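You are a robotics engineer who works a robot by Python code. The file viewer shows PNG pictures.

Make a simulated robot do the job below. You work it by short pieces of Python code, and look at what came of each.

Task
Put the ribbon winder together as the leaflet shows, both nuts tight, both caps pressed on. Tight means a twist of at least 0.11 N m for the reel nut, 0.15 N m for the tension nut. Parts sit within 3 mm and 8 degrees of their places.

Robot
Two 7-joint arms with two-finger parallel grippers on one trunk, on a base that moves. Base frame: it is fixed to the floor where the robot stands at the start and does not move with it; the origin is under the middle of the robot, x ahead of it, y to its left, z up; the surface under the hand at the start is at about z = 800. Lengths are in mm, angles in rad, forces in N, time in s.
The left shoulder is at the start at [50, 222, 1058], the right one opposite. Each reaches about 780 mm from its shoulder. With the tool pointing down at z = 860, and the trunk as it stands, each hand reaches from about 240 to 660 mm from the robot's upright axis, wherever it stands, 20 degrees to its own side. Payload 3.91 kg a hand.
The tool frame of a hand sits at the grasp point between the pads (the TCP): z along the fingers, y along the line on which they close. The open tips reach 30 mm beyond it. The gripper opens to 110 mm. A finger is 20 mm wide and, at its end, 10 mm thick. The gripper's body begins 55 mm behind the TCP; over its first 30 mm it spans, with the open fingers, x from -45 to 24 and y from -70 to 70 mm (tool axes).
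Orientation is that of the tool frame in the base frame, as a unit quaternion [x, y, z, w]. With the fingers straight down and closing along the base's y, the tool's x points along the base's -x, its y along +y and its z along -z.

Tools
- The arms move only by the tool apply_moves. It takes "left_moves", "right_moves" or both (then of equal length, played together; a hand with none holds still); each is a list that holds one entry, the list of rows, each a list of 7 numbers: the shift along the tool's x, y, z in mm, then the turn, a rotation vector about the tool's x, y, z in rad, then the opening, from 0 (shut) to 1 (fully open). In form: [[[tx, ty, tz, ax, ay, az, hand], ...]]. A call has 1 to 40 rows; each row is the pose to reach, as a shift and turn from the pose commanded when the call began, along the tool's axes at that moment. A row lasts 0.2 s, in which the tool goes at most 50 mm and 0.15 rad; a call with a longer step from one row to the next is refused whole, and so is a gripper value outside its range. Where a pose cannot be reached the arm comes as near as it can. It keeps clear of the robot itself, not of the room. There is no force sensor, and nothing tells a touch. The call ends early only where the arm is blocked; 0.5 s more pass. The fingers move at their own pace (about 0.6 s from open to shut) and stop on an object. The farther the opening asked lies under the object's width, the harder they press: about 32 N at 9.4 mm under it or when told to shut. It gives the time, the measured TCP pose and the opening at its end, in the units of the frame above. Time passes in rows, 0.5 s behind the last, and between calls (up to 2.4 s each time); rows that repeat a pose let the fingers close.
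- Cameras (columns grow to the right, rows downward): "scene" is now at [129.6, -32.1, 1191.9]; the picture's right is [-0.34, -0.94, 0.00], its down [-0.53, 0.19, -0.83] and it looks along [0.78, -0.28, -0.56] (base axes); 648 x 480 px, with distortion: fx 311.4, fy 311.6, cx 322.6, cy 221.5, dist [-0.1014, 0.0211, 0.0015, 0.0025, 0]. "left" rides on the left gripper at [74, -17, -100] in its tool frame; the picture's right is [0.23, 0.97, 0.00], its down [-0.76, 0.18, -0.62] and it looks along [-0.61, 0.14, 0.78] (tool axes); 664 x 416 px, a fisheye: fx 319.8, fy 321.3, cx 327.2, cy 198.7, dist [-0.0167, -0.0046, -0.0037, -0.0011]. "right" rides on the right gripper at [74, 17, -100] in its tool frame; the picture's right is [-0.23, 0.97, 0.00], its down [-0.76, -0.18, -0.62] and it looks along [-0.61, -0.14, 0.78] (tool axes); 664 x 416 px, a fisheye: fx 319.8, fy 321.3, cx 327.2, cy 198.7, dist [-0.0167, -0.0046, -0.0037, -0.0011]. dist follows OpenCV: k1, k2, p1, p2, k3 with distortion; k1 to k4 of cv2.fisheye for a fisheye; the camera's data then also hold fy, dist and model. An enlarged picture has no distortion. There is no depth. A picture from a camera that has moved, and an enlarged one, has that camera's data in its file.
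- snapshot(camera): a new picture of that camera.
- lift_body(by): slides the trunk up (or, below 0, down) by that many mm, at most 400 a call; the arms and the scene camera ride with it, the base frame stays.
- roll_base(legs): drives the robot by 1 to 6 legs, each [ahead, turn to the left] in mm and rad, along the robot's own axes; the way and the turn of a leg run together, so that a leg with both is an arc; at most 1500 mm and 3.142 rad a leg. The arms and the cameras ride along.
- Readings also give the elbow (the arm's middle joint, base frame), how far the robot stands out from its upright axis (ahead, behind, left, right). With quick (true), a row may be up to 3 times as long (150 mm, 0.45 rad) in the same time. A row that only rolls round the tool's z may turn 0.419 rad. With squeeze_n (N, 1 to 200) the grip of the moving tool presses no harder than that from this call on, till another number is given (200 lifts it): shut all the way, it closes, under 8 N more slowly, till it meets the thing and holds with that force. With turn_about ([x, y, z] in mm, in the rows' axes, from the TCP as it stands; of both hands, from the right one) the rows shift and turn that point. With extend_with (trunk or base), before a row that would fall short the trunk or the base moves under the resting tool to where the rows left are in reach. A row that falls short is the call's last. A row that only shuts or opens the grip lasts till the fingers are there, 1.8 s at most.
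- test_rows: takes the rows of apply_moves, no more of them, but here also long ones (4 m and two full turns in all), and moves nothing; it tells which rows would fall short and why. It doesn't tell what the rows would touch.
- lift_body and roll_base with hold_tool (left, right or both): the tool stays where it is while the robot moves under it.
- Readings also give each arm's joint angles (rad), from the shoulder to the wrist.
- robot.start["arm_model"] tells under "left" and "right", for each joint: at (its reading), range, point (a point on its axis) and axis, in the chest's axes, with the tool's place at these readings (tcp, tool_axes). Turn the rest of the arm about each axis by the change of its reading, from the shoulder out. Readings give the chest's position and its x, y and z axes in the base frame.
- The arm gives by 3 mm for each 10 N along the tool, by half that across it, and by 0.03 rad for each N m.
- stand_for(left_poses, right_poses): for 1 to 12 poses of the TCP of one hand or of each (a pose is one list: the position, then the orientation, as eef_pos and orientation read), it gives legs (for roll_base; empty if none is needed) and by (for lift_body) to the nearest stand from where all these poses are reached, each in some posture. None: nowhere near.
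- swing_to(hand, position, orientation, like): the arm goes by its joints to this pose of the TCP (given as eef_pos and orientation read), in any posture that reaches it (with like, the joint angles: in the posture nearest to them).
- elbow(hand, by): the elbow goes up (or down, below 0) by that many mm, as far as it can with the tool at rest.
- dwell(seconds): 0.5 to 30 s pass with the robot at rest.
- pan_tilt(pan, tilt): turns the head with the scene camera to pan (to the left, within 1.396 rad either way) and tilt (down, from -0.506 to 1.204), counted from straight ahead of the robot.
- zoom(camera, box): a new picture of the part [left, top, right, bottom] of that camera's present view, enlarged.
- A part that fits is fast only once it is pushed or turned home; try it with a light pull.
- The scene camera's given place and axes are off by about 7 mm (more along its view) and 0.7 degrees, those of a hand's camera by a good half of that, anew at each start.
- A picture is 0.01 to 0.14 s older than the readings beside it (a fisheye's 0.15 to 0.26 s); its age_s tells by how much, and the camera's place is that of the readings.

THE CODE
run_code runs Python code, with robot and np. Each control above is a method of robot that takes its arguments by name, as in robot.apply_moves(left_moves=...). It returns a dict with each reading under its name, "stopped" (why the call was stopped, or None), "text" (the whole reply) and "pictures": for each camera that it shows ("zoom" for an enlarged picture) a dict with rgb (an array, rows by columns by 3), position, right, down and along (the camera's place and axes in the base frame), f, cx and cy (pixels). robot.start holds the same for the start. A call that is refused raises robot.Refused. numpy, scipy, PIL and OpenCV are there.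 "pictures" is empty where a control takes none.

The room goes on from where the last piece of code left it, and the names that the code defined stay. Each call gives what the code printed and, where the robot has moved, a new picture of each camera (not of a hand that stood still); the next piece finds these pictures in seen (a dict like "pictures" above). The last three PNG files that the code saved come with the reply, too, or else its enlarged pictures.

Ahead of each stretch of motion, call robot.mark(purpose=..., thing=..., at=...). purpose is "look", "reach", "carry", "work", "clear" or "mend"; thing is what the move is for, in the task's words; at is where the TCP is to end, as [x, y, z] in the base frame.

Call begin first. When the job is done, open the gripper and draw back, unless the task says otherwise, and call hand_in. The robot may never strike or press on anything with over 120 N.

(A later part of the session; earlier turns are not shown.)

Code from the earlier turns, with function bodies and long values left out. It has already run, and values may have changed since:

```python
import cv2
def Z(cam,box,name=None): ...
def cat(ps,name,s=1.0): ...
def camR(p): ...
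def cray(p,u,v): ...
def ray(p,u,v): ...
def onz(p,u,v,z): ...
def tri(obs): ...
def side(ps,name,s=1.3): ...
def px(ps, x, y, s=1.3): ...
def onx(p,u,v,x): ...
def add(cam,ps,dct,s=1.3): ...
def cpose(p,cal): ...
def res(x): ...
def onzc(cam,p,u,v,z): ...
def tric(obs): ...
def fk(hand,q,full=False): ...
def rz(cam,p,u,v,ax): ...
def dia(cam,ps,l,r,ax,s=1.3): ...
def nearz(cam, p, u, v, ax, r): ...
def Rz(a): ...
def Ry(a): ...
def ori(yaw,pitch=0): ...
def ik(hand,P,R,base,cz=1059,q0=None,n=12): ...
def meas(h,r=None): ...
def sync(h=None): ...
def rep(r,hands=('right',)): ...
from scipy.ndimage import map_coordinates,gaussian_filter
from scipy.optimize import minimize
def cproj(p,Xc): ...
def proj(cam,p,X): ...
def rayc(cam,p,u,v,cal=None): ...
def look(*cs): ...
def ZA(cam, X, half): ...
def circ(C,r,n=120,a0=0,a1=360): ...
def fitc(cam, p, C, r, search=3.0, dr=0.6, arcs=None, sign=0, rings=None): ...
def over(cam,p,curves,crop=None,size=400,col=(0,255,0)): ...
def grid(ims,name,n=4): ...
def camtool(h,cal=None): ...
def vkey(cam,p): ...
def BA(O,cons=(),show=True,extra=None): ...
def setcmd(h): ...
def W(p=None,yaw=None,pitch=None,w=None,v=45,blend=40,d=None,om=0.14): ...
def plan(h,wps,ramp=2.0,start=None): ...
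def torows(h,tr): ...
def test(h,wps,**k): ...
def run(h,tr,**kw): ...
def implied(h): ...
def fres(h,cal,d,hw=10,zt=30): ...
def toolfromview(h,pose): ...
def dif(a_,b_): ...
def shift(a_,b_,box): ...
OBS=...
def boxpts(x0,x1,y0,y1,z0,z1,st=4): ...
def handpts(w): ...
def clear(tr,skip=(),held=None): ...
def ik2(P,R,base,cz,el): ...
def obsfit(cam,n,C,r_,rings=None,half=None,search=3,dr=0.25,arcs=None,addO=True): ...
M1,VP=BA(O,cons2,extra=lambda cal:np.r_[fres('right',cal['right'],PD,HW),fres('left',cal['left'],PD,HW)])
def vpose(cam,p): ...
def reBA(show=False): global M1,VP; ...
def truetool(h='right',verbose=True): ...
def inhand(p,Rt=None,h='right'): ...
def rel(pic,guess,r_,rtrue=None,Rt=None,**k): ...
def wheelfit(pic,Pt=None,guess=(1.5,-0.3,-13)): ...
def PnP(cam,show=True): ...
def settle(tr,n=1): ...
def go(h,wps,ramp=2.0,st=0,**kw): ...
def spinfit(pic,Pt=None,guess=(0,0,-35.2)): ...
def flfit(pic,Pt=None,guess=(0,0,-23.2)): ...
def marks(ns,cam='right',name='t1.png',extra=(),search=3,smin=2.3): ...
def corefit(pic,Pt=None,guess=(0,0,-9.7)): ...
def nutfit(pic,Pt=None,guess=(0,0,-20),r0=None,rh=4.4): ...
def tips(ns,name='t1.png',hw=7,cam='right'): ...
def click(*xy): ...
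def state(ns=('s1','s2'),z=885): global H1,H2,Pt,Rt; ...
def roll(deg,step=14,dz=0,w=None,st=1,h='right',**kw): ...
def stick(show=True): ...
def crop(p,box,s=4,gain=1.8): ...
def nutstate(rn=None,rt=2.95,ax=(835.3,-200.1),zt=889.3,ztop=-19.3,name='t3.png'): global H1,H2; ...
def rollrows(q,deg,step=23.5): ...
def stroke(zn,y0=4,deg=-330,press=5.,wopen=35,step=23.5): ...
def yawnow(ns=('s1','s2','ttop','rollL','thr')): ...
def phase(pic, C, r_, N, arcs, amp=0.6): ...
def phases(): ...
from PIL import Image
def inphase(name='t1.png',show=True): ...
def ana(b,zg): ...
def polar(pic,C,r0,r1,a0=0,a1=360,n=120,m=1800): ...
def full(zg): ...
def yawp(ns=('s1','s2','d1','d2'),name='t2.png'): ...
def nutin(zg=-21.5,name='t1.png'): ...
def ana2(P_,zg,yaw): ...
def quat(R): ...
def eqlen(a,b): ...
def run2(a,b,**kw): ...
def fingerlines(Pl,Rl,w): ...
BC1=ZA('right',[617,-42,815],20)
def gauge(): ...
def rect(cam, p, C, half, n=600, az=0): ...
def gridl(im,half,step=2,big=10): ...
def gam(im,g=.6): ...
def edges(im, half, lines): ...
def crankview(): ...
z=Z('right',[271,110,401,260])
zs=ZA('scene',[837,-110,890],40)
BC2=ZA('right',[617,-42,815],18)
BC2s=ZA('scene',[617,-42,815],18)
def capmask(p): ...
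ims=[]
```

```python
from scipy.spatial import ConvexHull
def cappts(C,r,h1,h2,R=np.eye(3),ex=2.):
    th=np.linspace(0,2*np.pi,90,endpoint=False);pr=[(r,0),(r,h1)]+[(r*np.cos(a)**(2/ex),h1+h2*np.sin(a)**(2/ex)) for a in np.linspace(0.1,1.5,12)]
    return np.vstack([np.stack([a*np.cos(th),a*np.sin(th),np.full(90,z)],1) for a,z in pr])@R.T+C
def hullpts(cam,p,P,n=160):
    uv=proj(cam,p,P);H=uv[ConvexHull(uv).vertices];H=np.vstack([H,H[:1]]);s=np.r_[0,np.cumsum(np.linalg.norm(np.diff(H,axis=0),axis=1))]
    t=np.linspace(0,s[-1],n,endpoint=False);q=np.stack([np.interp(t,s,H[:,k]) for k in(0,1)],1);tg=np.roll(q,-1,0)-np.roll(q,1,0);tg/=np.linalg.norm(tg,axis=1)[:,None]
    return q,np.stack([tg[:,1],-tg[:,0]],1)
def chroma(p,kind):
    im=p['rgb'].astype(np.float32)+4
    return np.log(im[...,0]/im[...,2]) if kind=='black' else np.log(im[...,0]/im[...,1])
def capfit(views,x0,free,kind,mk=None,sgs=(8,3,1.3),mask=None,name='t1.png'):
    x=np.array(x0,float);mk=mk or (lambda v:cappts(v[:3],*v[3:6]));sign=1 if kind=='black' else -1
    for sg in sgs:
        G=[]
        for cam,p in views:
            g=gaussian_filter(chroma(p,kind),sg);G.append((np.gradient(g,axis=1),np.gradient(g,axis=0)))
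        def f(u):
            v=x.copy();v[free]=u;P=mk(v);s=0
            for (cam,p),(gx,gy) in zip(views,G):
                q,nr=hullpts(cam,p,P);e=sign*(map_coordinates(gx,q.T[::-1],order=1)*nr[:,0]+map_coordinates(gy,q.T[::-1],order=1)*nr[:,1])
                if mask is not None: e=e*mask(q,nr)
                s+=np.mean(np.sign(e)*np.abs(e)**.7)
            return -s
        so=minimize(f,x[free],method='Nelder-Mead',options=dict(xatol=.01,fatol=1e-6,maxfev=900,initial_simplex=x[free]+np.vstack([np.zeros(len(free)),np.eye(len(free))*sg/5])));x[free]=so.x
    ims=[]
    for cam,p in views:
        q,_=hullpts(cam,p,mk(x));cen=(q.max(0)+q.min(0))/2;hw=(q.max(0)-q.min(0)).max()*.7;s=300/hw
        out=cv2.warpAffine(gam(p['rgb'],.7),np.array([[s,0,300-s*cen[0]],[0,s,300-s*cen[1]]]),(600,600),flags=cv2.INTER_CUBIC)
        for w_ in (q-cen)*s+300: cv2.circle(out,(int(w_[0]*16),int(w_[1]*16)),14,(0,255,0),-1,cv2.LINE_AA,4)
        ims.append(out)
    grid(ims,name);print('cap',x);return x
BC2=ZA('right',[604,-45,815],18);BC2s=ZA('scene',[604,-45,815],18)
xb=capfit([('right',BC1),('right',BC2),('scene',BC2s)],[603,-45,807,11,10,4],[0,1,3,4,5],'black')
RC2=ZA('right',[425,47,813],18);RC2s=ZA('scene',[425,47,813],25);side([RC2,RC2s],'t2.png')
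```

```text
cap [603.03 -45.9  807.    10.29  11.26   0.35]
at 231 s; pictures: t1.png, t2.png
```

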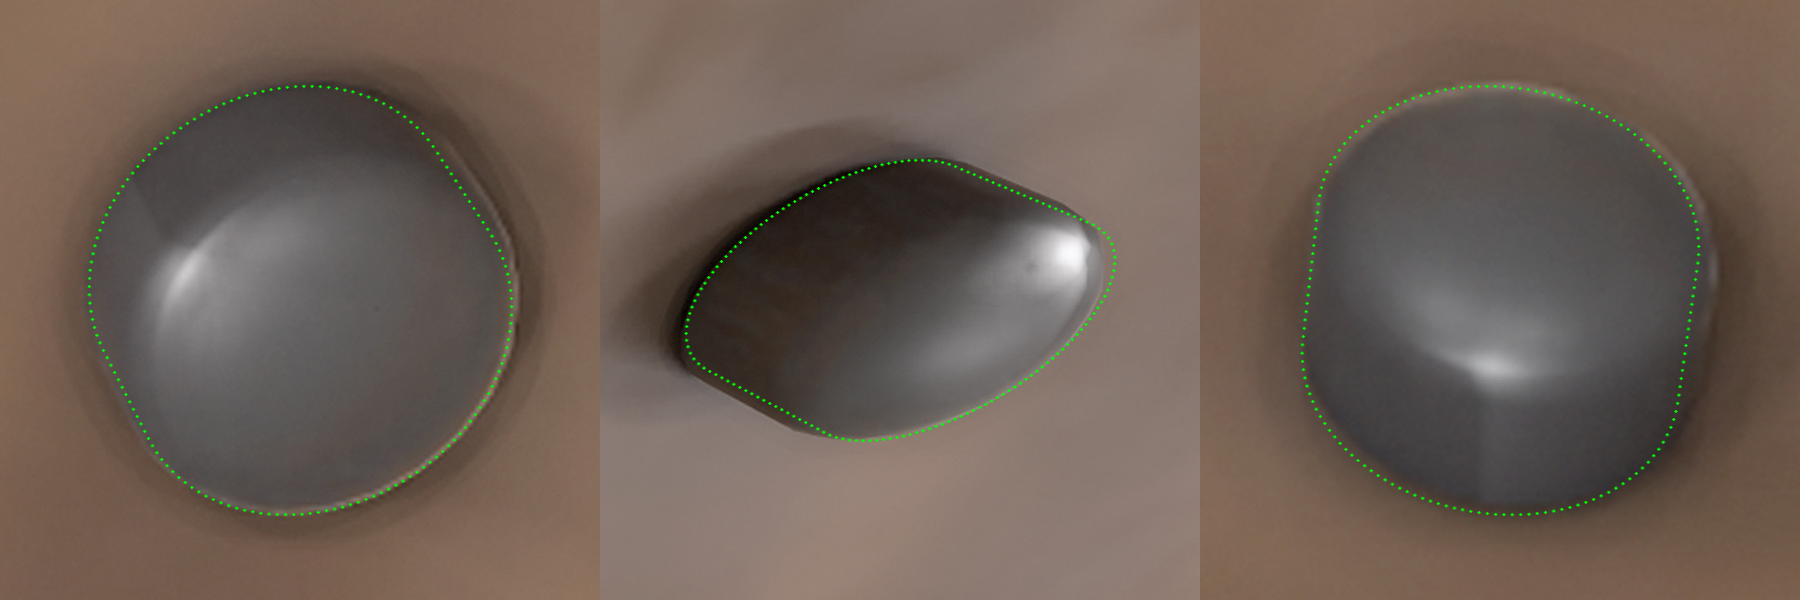

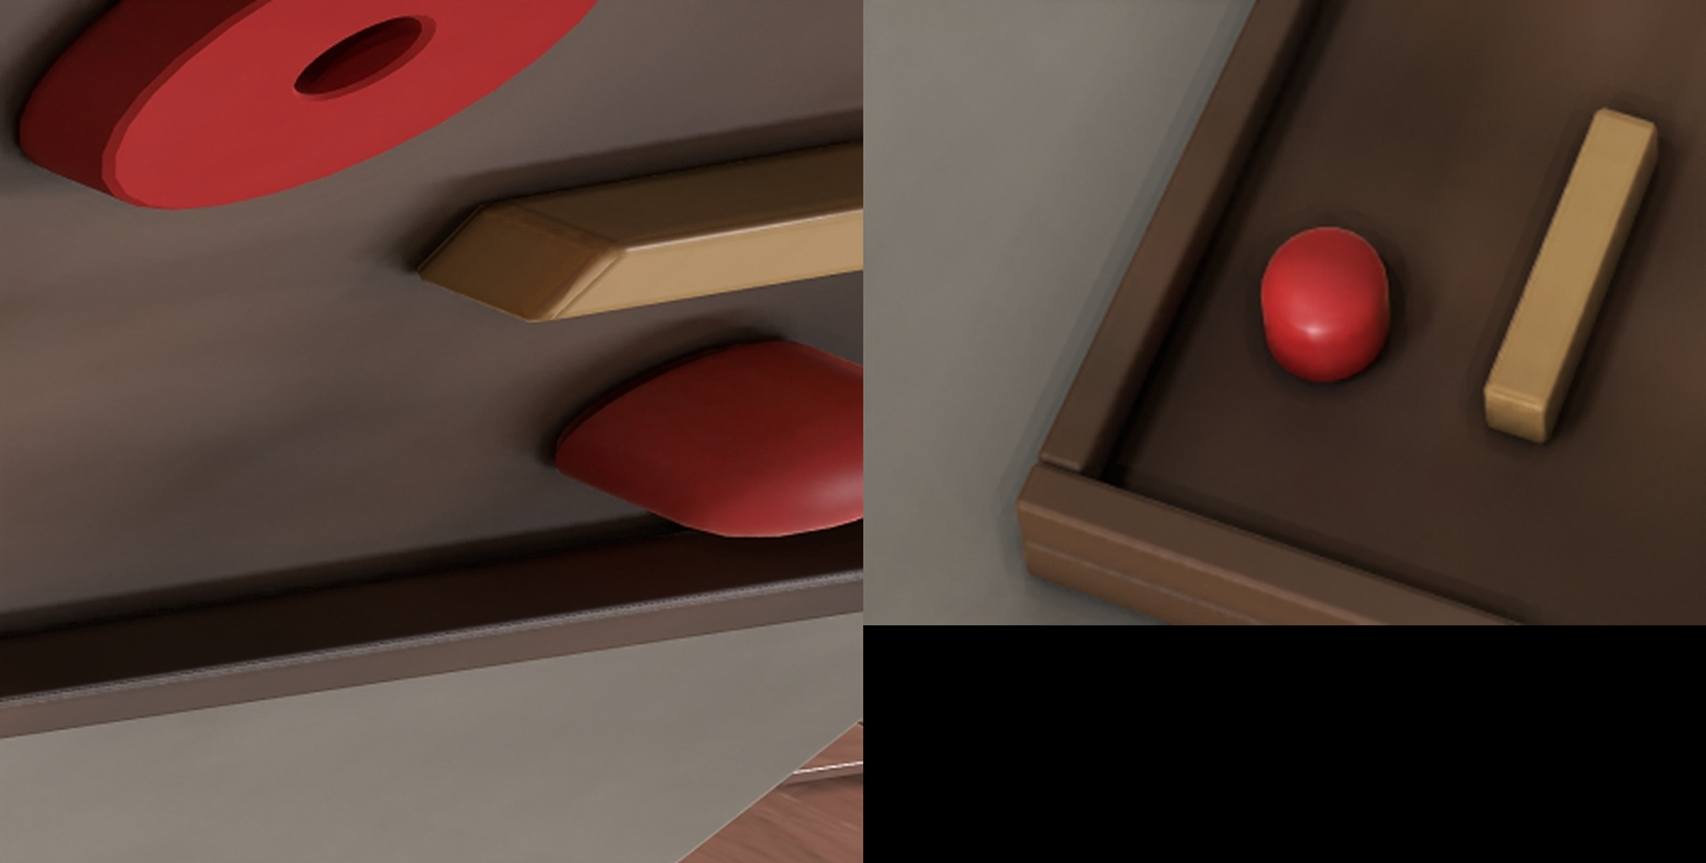

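```python
M1['bcap']=np.array([603.0,-45.9,807]);OBS['crankH']=(837,-126.6,14,882.5)
wps=[W([835.5,-127.5,940],v=25,blend=16),W([615,-51,895],yaw=-265,w=34,blend=20),W([601.7,-46.4,866],v=20)]
tr=plan('right',wps);clear(tr);test('right',wps)
robot.mark(purpose='reach',thing='black cap',at=[603,-45.9,839])
go('right',wps,st=2)
look('scene','right');fs=marks(['rollR','felt','rollL'],smin=2.0,name='t2.png');PnP('right');Pt,Rt=truetool()
BC3=ZA('right',[603,-46,813],18)
def lum(p,kind): 
    im=p['rgb'].astype(np.float32)+4;return im
Image.fromarray(gam(BC3['rgb'],.7)).save('t3.png')
xb=capfit([('right',BC3)],[603,-45.9,807,10.8,9,3.5],[0,1,3,4],'black',sgs=(4,1.5))
```

```text
clearance [('crankH', 1.6), ('wheelS', 6.6), ('wheelU', 6.7), ('p1', 7.3), ('crankA', 18.6)]
10 rows
every row is in reach
t=233.5 right pos [601.4 -46.5 866. ] err [-0.3 -0.1  0. ] rot err(mrad) [ 1.47 -1.35  7.5 ] w 34.0 q [-0.08  1.76 -0.56  1.89 -1.59  0.9   2.98] elbow [ 567.  -271.1 1233.8] chest z 1193.5
rollR out of view
right felt [493.2   -8.43 812.64] r 3.445 s 5.27
right rollL [695.16 -28.9  836.27] r 4.45 s 6.8
PnP shift [-1.87 -0.44 -1.01] [-0.25  1.05  0.01] {'felt': 0.01, 'rollL': 0.01}
true tool [601.79 -46.03 865.77] minus cmd [ 0.09  0.37 -0.23] rot mrad [ 3.51 -0.94  5.77]
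cap [602.91 -45.76 807.    10.72   9.04   3.5 ]
at 234 s; pictures: scene, right, t2.png, t3.png, t1.png
```

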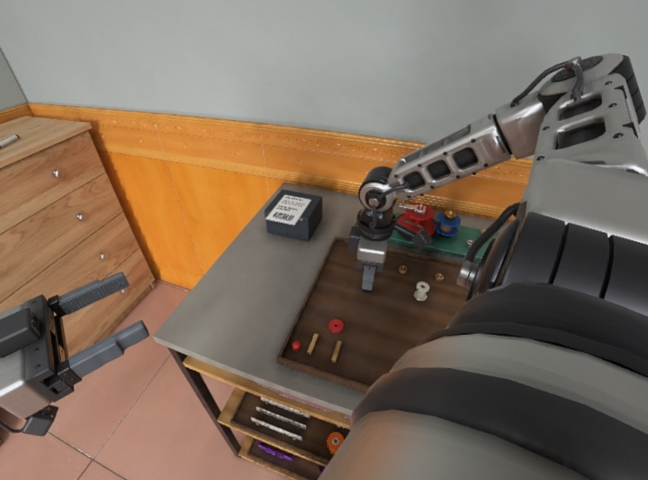

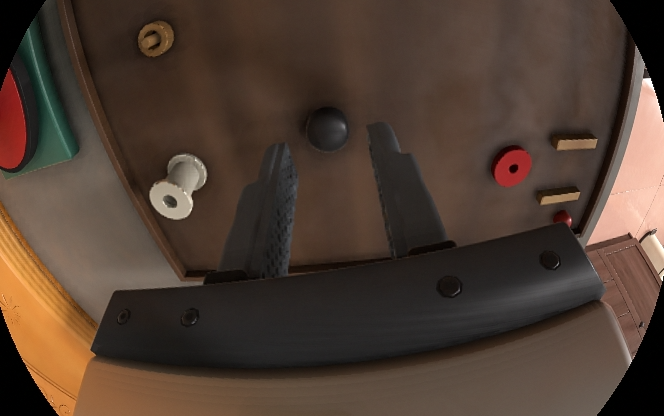

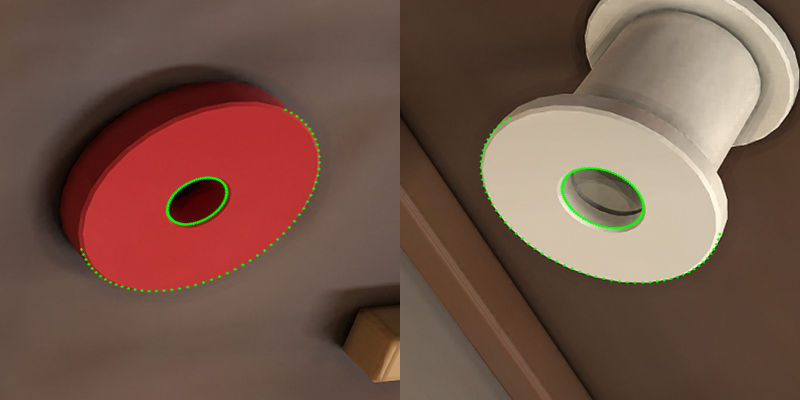

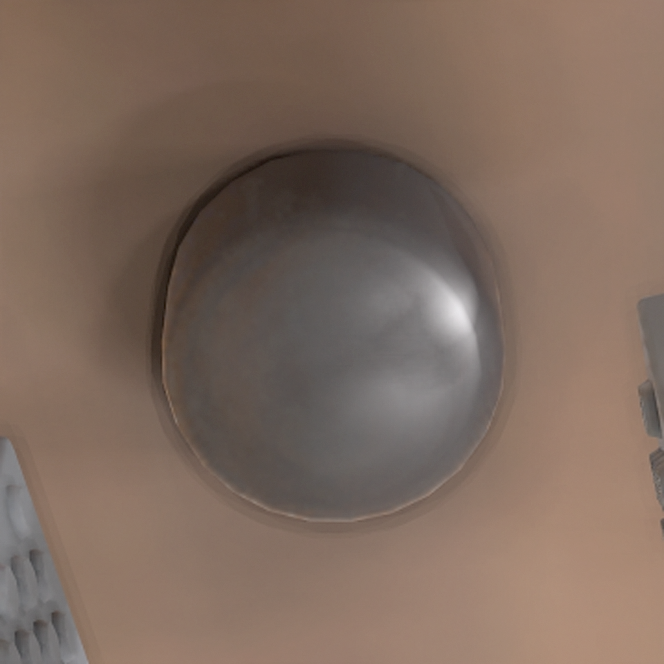

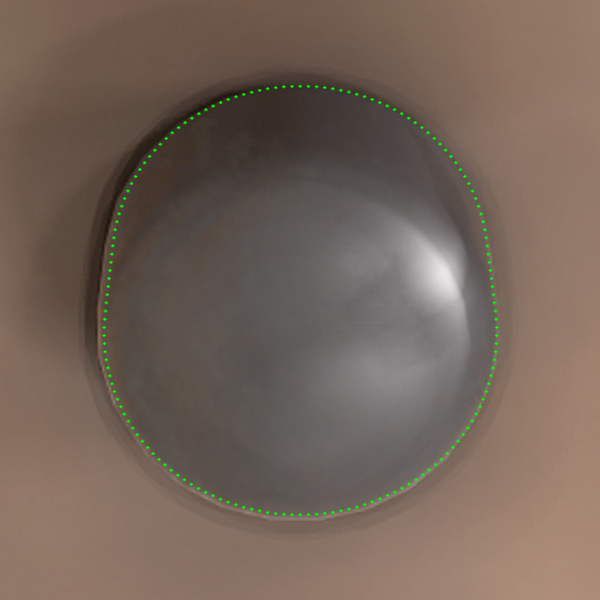

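```python
RC3=ZA('right',[420,45,813],22);M1['bcap']=np.array([603.05,-45.7,807])
wps=[W([602.7,-46.1,838.9],yaw=-262,w=30,v=12)];test('right',wps)
go('right',wps,ramp=1)
go('right',[W(w=0)],ramp=0,squeeze_n=200)
look('right');fs=marks(['felt','rollL'],smin=2.0,name='t2.png');PnP('right');Pt,Rt=truetool()
BC4=ZA('right',[603,-46,813],18)
def chroma(p,kind):
    im=p['rgb'].astype(np.float32)+4
    return np.log(im[...,0]/im[...,2]) if kind=='black' else np.log(im[...,0]/im[...,1])
def show(cam,p,P,size=800,g=.7):
    q,_=hullpts(cam,p,P);cen=(q.max(0)+q.min(0))/2;hw=(q.max(0)-q.min(0)).max()*.7;h=size/2;s=h/hw
    out=cv2.warpAffine(gam(p['rgb'],g),np.array([[s,0,h-s*cen[0]],[0,s,h-s*cen[1]]]),(size,size),flags=cv2.INTER_CUBIC)
    for w_ in (q[::2]-cen)*s+h: cv2.circle(out,(int(w_[0]*16),int(w_[1]*16)),14,(0,255,0),-1,cv2.LINE_AA,4)
    return out
grid([show('right',BC3,cappts(M1['bcap'],11,9.3,3.5)),show('right',BC4,cappts(np.r_[Pt[:2],807],11,9.3,3.5))],'t1.png')
```

```text
5 rows
every row is in reach
t=234.9 right pos [601.7 -43.9 839.3] err [-1.   2.2  0.4] rot err(mrad) [ 1.51 -1.31  7.62] w 29.6 q [-0.1   1.65 -0.54  1.84 -1.68  0.93  2.93] elbow [ 567.4 -274.3 1204. ] chest z 1193.5
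t=235.5 right pos [601.6 -44.  839.2] err [-1.1  2.1  0.3] rot err(mrad) [ 1.51 -1.31  7.62] w 21.0 q [-0.11  1.65 -0.54  1.84 -1.68  0.93  2.93] elbow [ 567.4 -274.3 1204. ] chest z 1193.5
right felt [492.87  -9.71 812.64] r 3.409 s 5.42
right rollL [692.41 -30.4  836.27] r 4.387 s 6.96
PnP shift [-0.59 -0.26  0.47] [-0.01  0.03  0.43] {'felt': 0.01, 'rollL': 0.0}
true tool [601.99 -45.21 838.01] minus cmd [-0.71  0.89 -0.89] rot mrad [4.55 0.99 7.36]
at 236 s; pictures: scene, right, t2.png, t1.png
```

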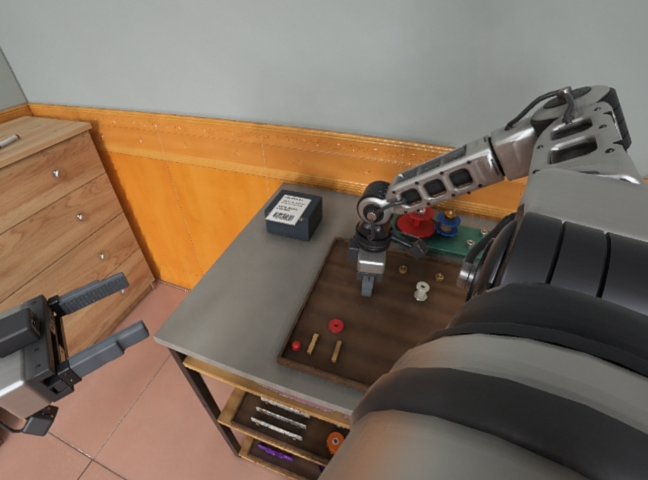

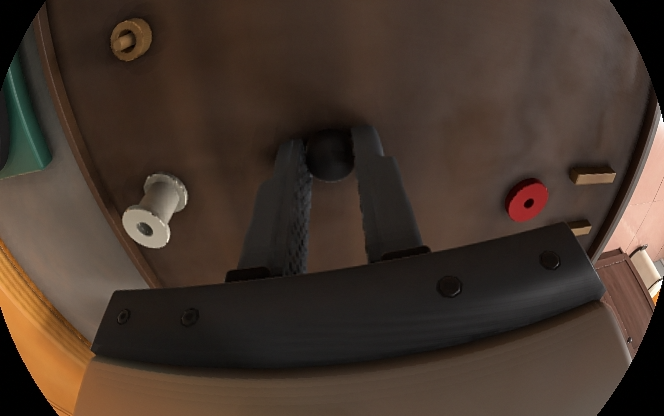

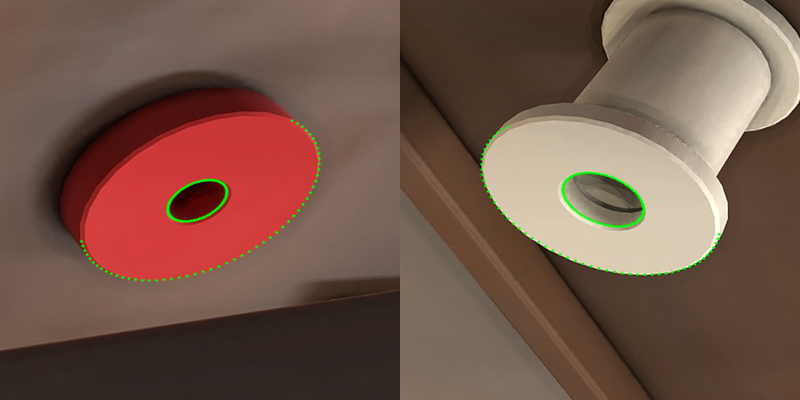

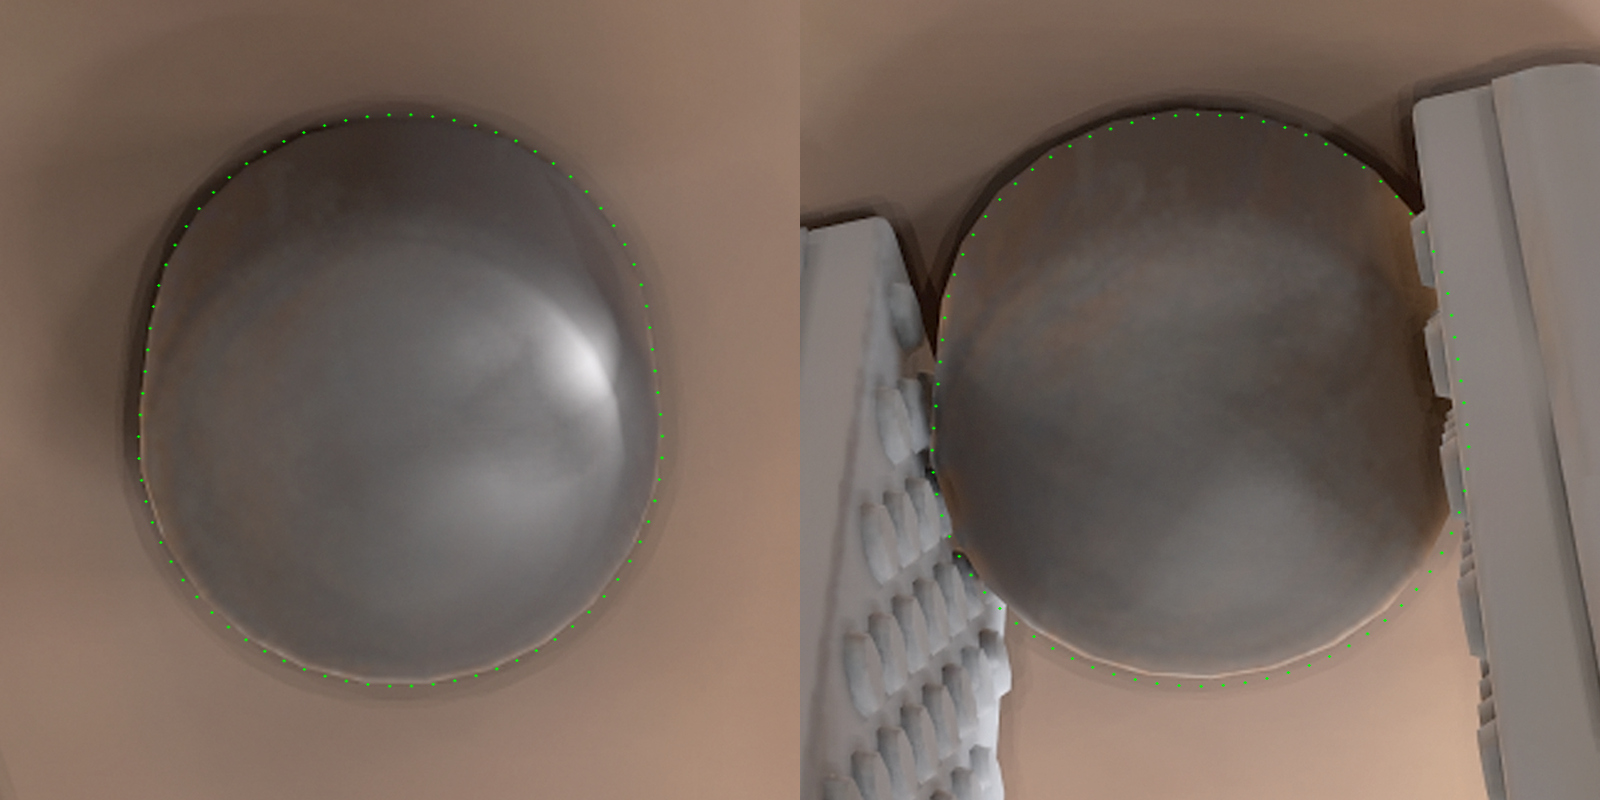

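```python
CAPH=Rt.T@(np.r_[Pt[:2]+[0.1,-0.3],807]-Pt);print(CAPH)
wps=[W(d=[0,0,40],v=25,blend=22),W([826,-127,945],blend=16),W([835.4,-128.25,926.6],v=12)]
tr=plan('right',wps);clear(tr);test('right',wps)
robot.mark(purpose='carry',thing='black cap, onto the tip of the wheel post',at=[837,-126.3,914])
go('right',wps,st=2)
look('scene','right');fs=marks(['rollR','felt','rollL'],smin=2.0,name='t2.png');PnP('right');Pt,Rt=truetool();print('cap bottom',Pt+Rt@CAPH)
z=Z('right',[271,80,401,230]);zs=ZA('scene',[837,-120,895],30)
grid([gam(gridl(rect('right',z,[837,-126.55,882.3],24,800,az=-91),24,2)),cv2.resize(zs['rgb'],(1080,800))],'t1.png')
```

```text
[ 0.46 -0.07 31.01]
clearance [('p1', 2.6), ('wheelS', 13.6), ('crankH', 14.1), ('crankA', 18.5), ('wheelU', 22.1)]
11 rows
every row is in reach
t=238.2 right pos [ 836.1 -128.5  928.1] err [ 0.7  -0.25  1.5 ] rot err(mrad) [ 1.51 -1.31  8.93] w 21.0 q [ 0.46  1.33 -0.28  0.72 -1.85  1.53  1.89] elbow [ 569.1 -240.8 1132.5] chest z 1193.5
right rollR [ 618.37 -156.54  836.39] r 4.4 s 7.45
right felt [491.16  -8.18 812.64] r 3.441 s 5.01
right rollL [691.98 -28.41 836.27] r 4.428 s 7.31
PnP shift [-0.65 -0.03 -1.36] [-1.74  1.65 -0.08] {'felt': 0.14, 'rollL': 0.13, 'rollR': 0.12}
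true tool [ 836.72 -126.89  926.37] minus cmd [ 1.32  1.36 -0.23] rot mrad [ 0.22  0.07 10.13]
cap bottom [ 836.85 -127.32  895.36]
at 238 s; pictures: scene, right, t2.png, t1.png
```

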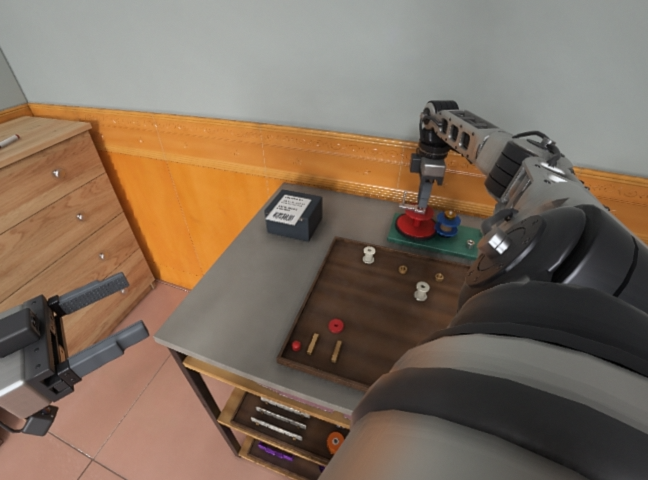

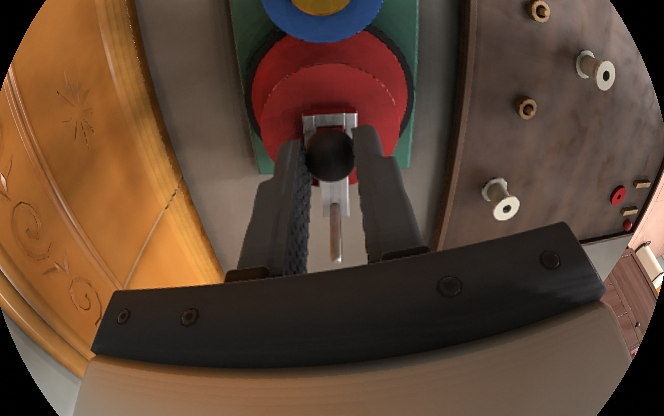

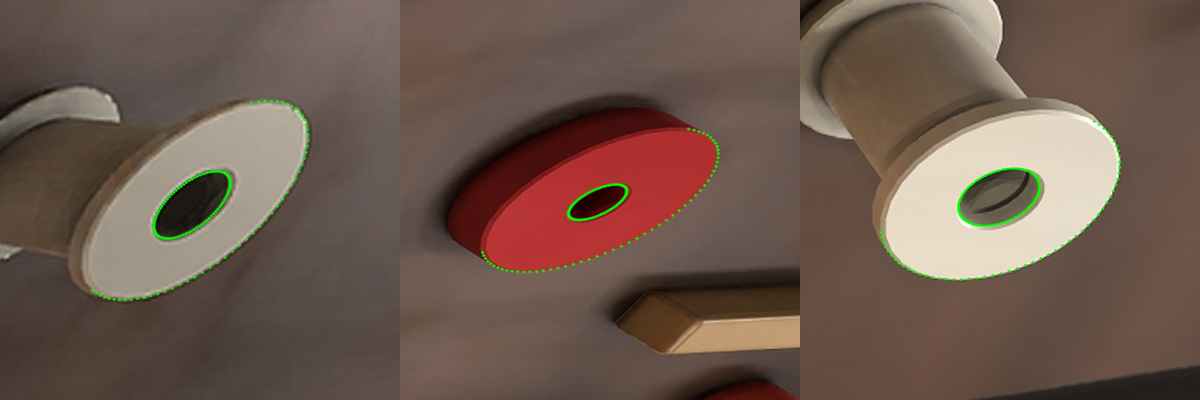

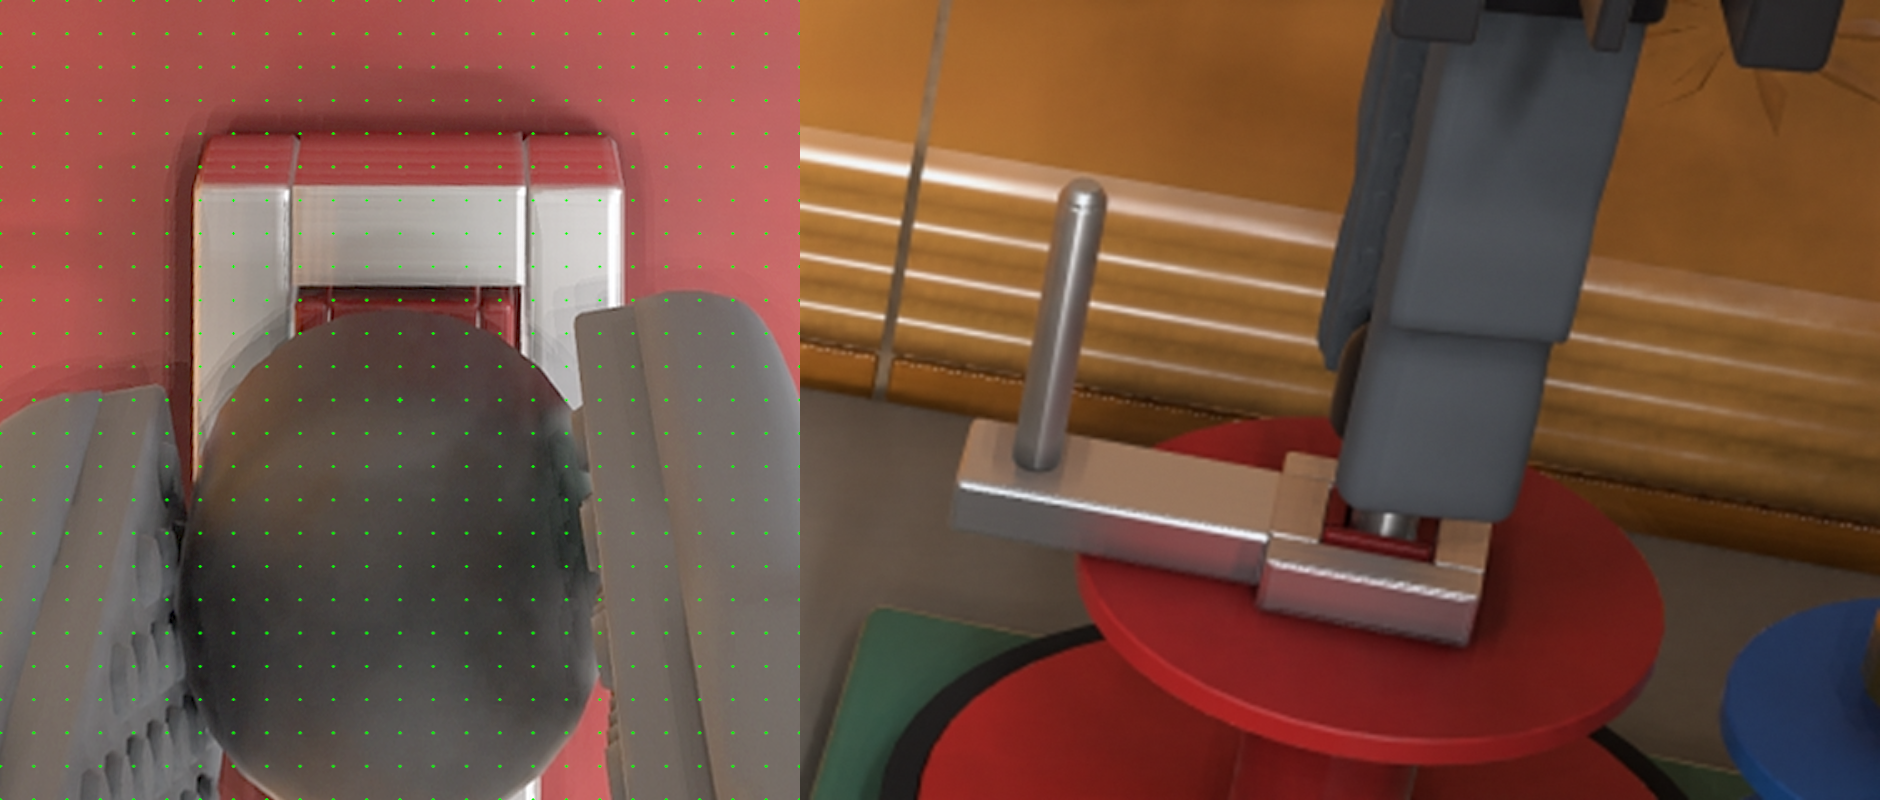

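```python
CP1=ZA('right',[837.5,-84,920],10);CP1s=ZA('scene',[837.5,-84,920],14)
robot.mark(purpose='work',thing='black cap: press onto the wheel post',at=[837,-126.3,914])
go('right',[W(d=[-0.1,0.7,-1],v=1.5,blend=0),W(d=[0,0,-12],v=2.5)],ramp=0,st=2)
def capview(ax=(837,-126.55),zc=882.3,ns=('rollR','felt','rollL')):
    global Pt,Rt
    look('scene','right');fs=marks(list(ns),smin=2.0,name='t2.png');PnP('right');Pt,Rt=truetool();print('cap bottom',Pt+Rt@CAPH)
    z=Z('right',[281,105,381,205]);zs=ZA('scene',[ax[0],ax[1],zc+10],25)
    im=show('right',z,cappts(Pt+Rt@CAPH,*CAPD))
    grid([im,cv2.resize(zs['rgb'],(1080,800))],'t1.png');return z
CAPD=(10.9,9.3,3.5);z=capview()
```

```text
t=239.9 right pos [ 835.6 -126.   915.1] err [0.3  1.55 1.5 ] rot err(mrad) [ 0.2  -2.82  8.93] w 21.0 q [ 0.46  1.31 -0.28  0.71 -1.86  1.51  1.88] elbow [ 568.1 -237.7 1126. ] chest z 1193.6
right rollR [ 619.16 -156.93  836.39] r 4.374 s 7.31
right felt [493.35  -9.03 812.64] r 3.417 s 4.83
right rollL [692.67 -29.77 836.27] r 4.405 s 7.59
PnP shift [-0.02  0.48 -0.42] [-1.13  2.27  2.34] {'felt': 0.35, 'rollL': 0.12, 'rollR': 0.13}
true tool [ 836.12 -126.07  914.59] minus cmd [0.82 1.48 0.99] rot mrad [ 2.5  -1.53  8.82]
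cap bottom [ 836.3  -126.43  883.58]
at 240 s; pictures: scene, right, t2.png, t1.png
```

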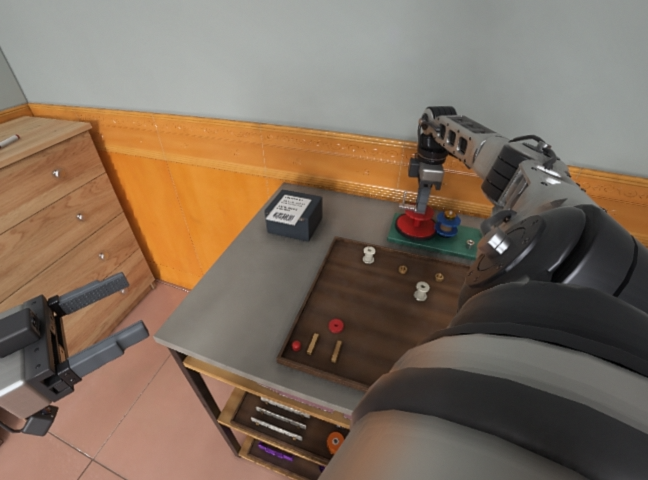

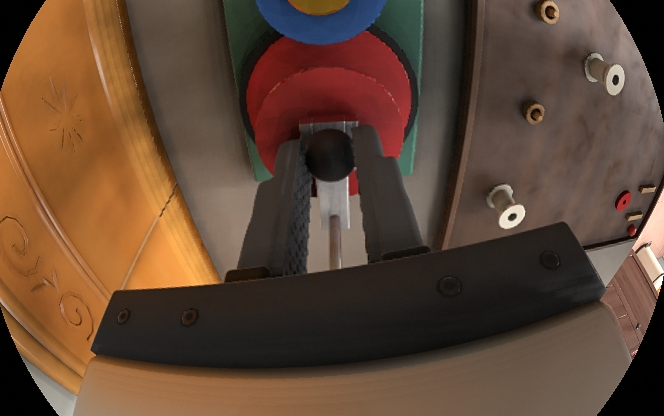

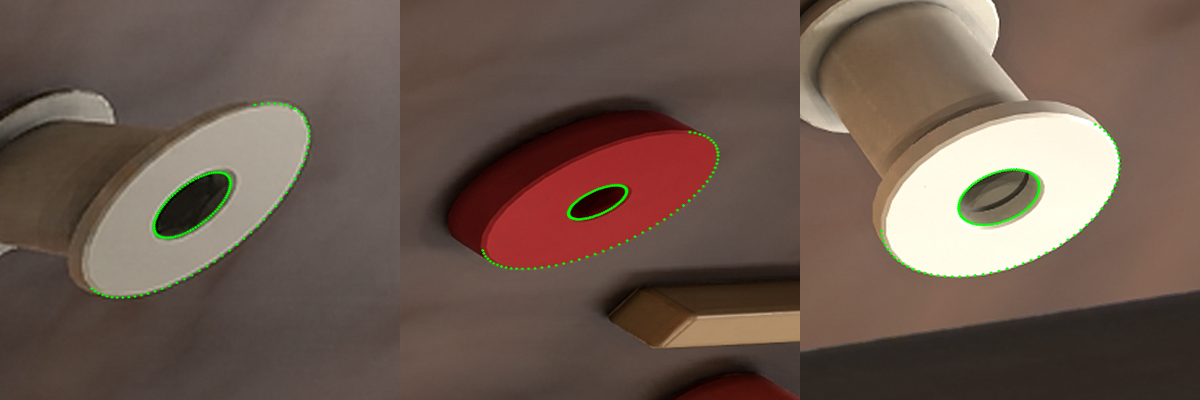

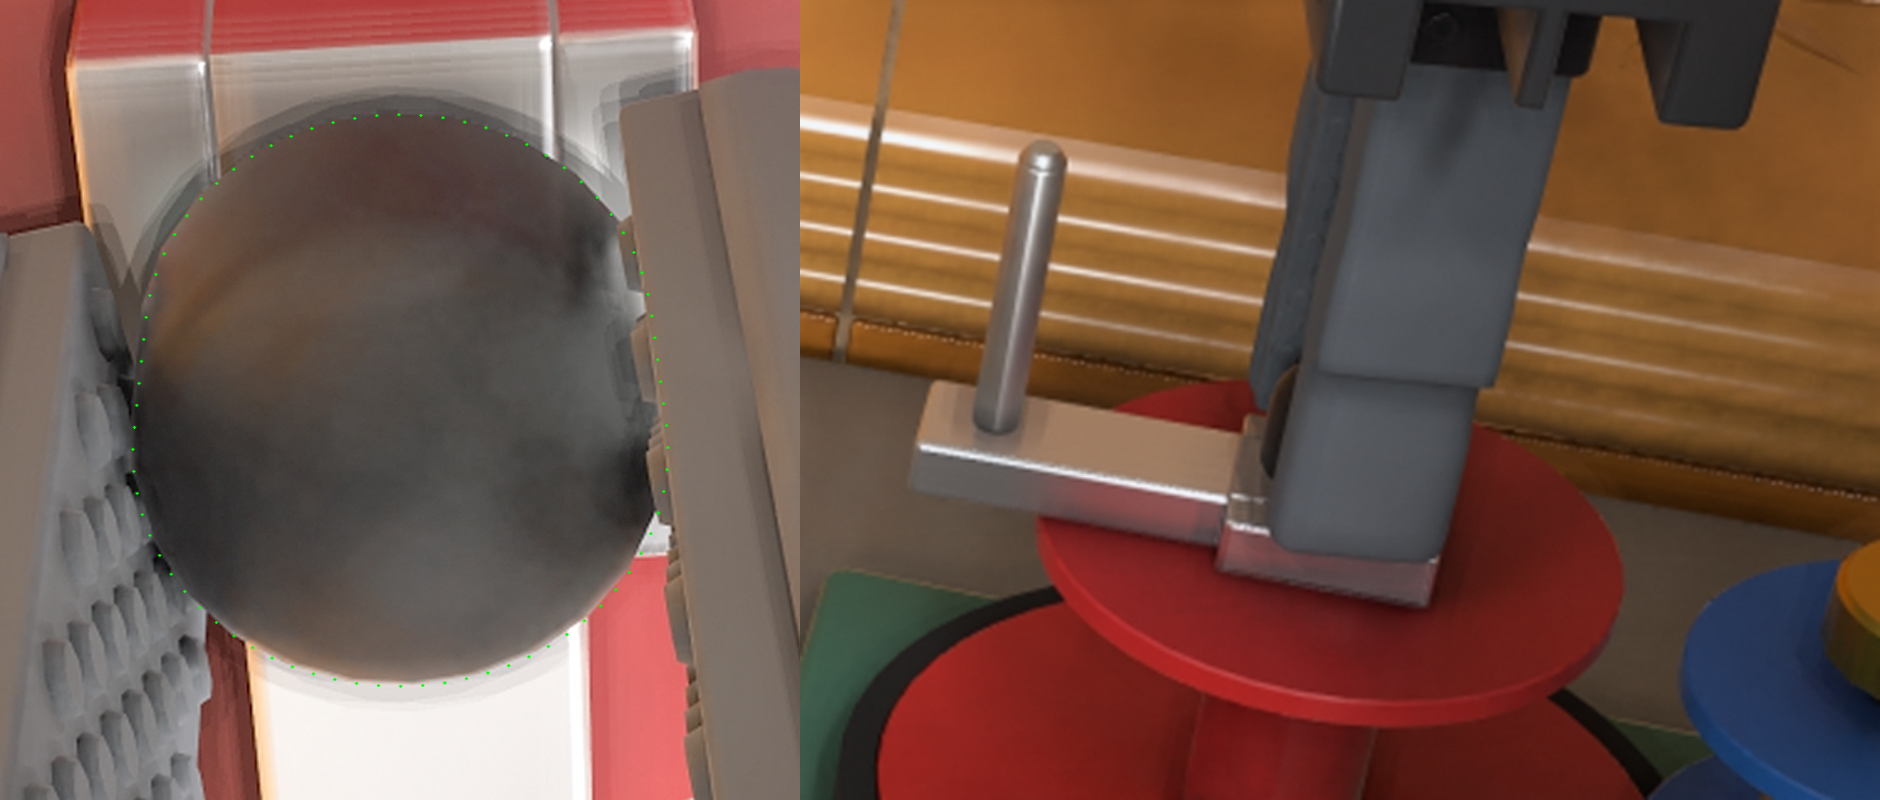

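```python
go('right',[W(d=[0,0,-7],v=2.5)],ramp=0,st=2)
z=capview()
```

```text
t=241.0 right pos [ 835.6 -126.   914.9] err [0.3  1.55 8.3 ] rot err(mrad) [ 4.72 -6.76  6.11] w 21.0 q [ 0.47  1.31 -0.29  0.7  -1.87  1.5   1.88] elbow [ 569.  -234.3 1127.8] chest z 1192.6
right rollR [ 618.68 -156.62  836.39] r 4.358 s 7.53
right felt [493.18  -9.34 812.64] r 3.413 s 5.11
right rollL [692.3  -30.01 836.27] r 4.383 s 7.57
PnP shift [ 0.66 -0.11 -0.  ] [0.06 1.66 1.95] {'felt': 0.25, 'rollL': 0.06, 'rollR': 0.06}
true tool [ 836.17 -125.75  914.2 ] minus cmd [0.87 1.8  7.6 ] rot mrad [ 3.7  -3.49  7.86]
cap bottom [ 836.41 -126.08  883.19]
at 241 s; pictures: scene, left, t2.png, t1.png
```

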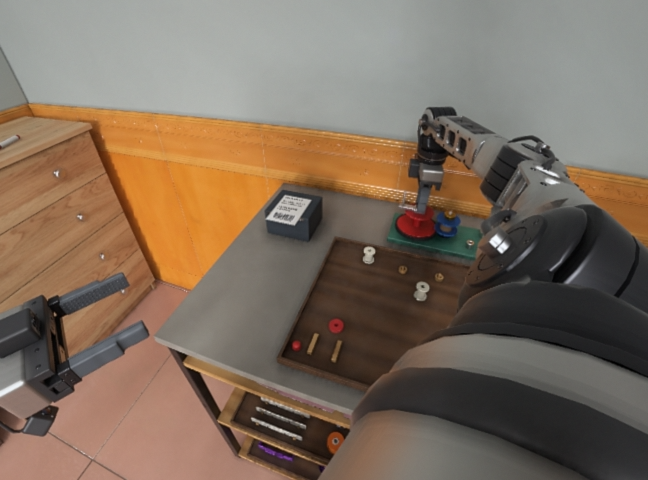

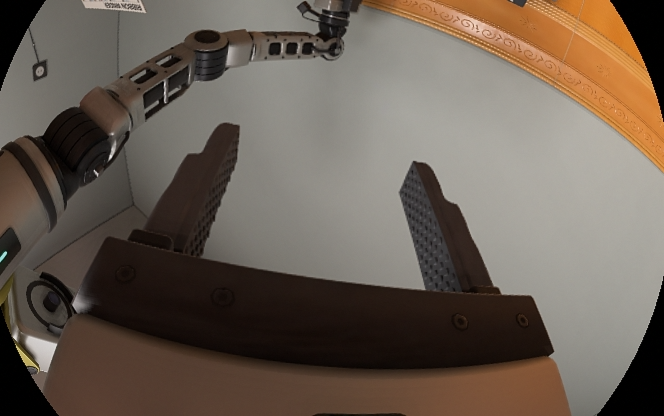

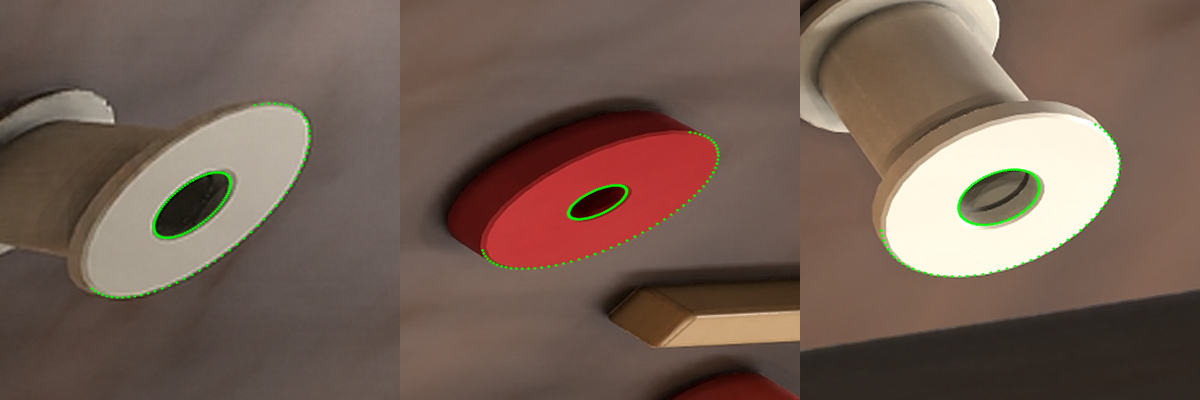

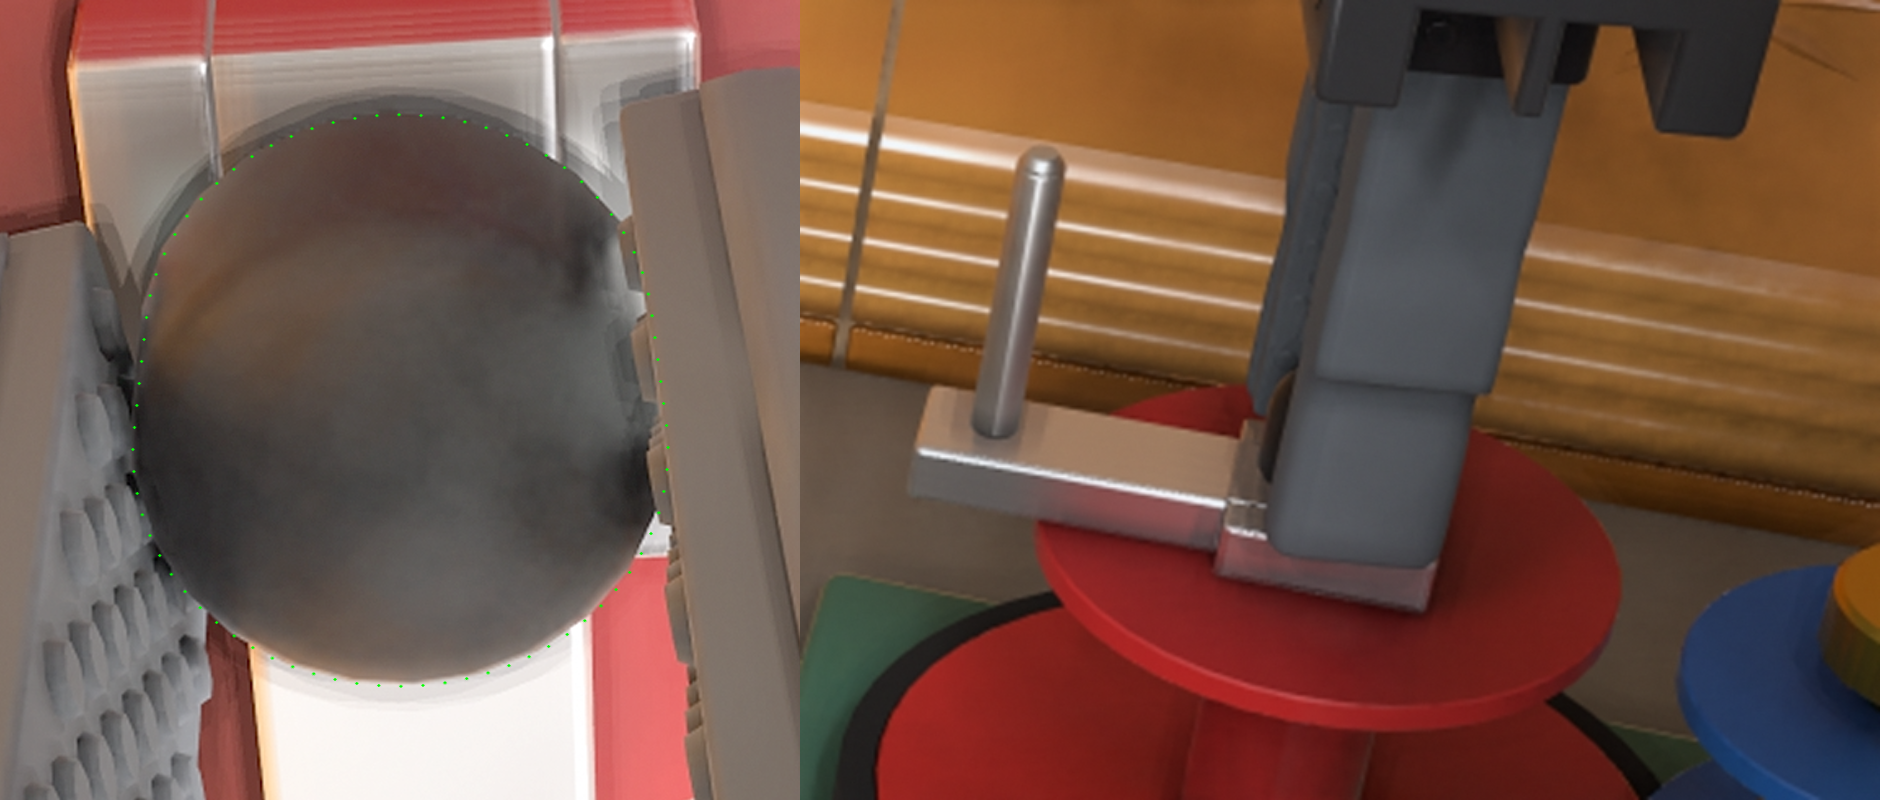

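```python
robot.mark(purpose='work',thing='black cap: try it with a light pull',at=[837,-126.3,915])
go('right',[W(d=[0,0,9.8],v=5)],ramp=0,st=2)
z=capview()
```

```text
t=241.9 right pos [ 836.1 -125.7  915. ] err [ 0.8   1.85 -1.4 ] rot err(mrad) [2.82 0.2  7.62] w 21.0 q [ 0.46  1.31 -0.29  0.71 -1.86  1.51  1.89] elbow [ 570.2 -236.9 1131.1] chest z 1193.2
right rollR [ 616.21 -152.85  836.39] r 4.513 s 2.98
right felt [489.54  -7.04 812.64] r 3.489 s 1.48
felt rejected
right rollL [696.37 -31.12 836.27] r 4.335 s 7.49
PnP shift [ 1.62 -1.03  0.2 ] [17.16 -5.44 26.32] {'rollL': 0.4, 'rollR': 0.42}
true tool [ 838.83 -124.16  915.02] minus cmd [ 3.53  3.39 -1.38] rot mrad [18.83 -9.87 33.71]
cap bottom [ 839.27 -124.    884.01]
at 242 s; pictures: scene, left, t2.png, t1.png
```

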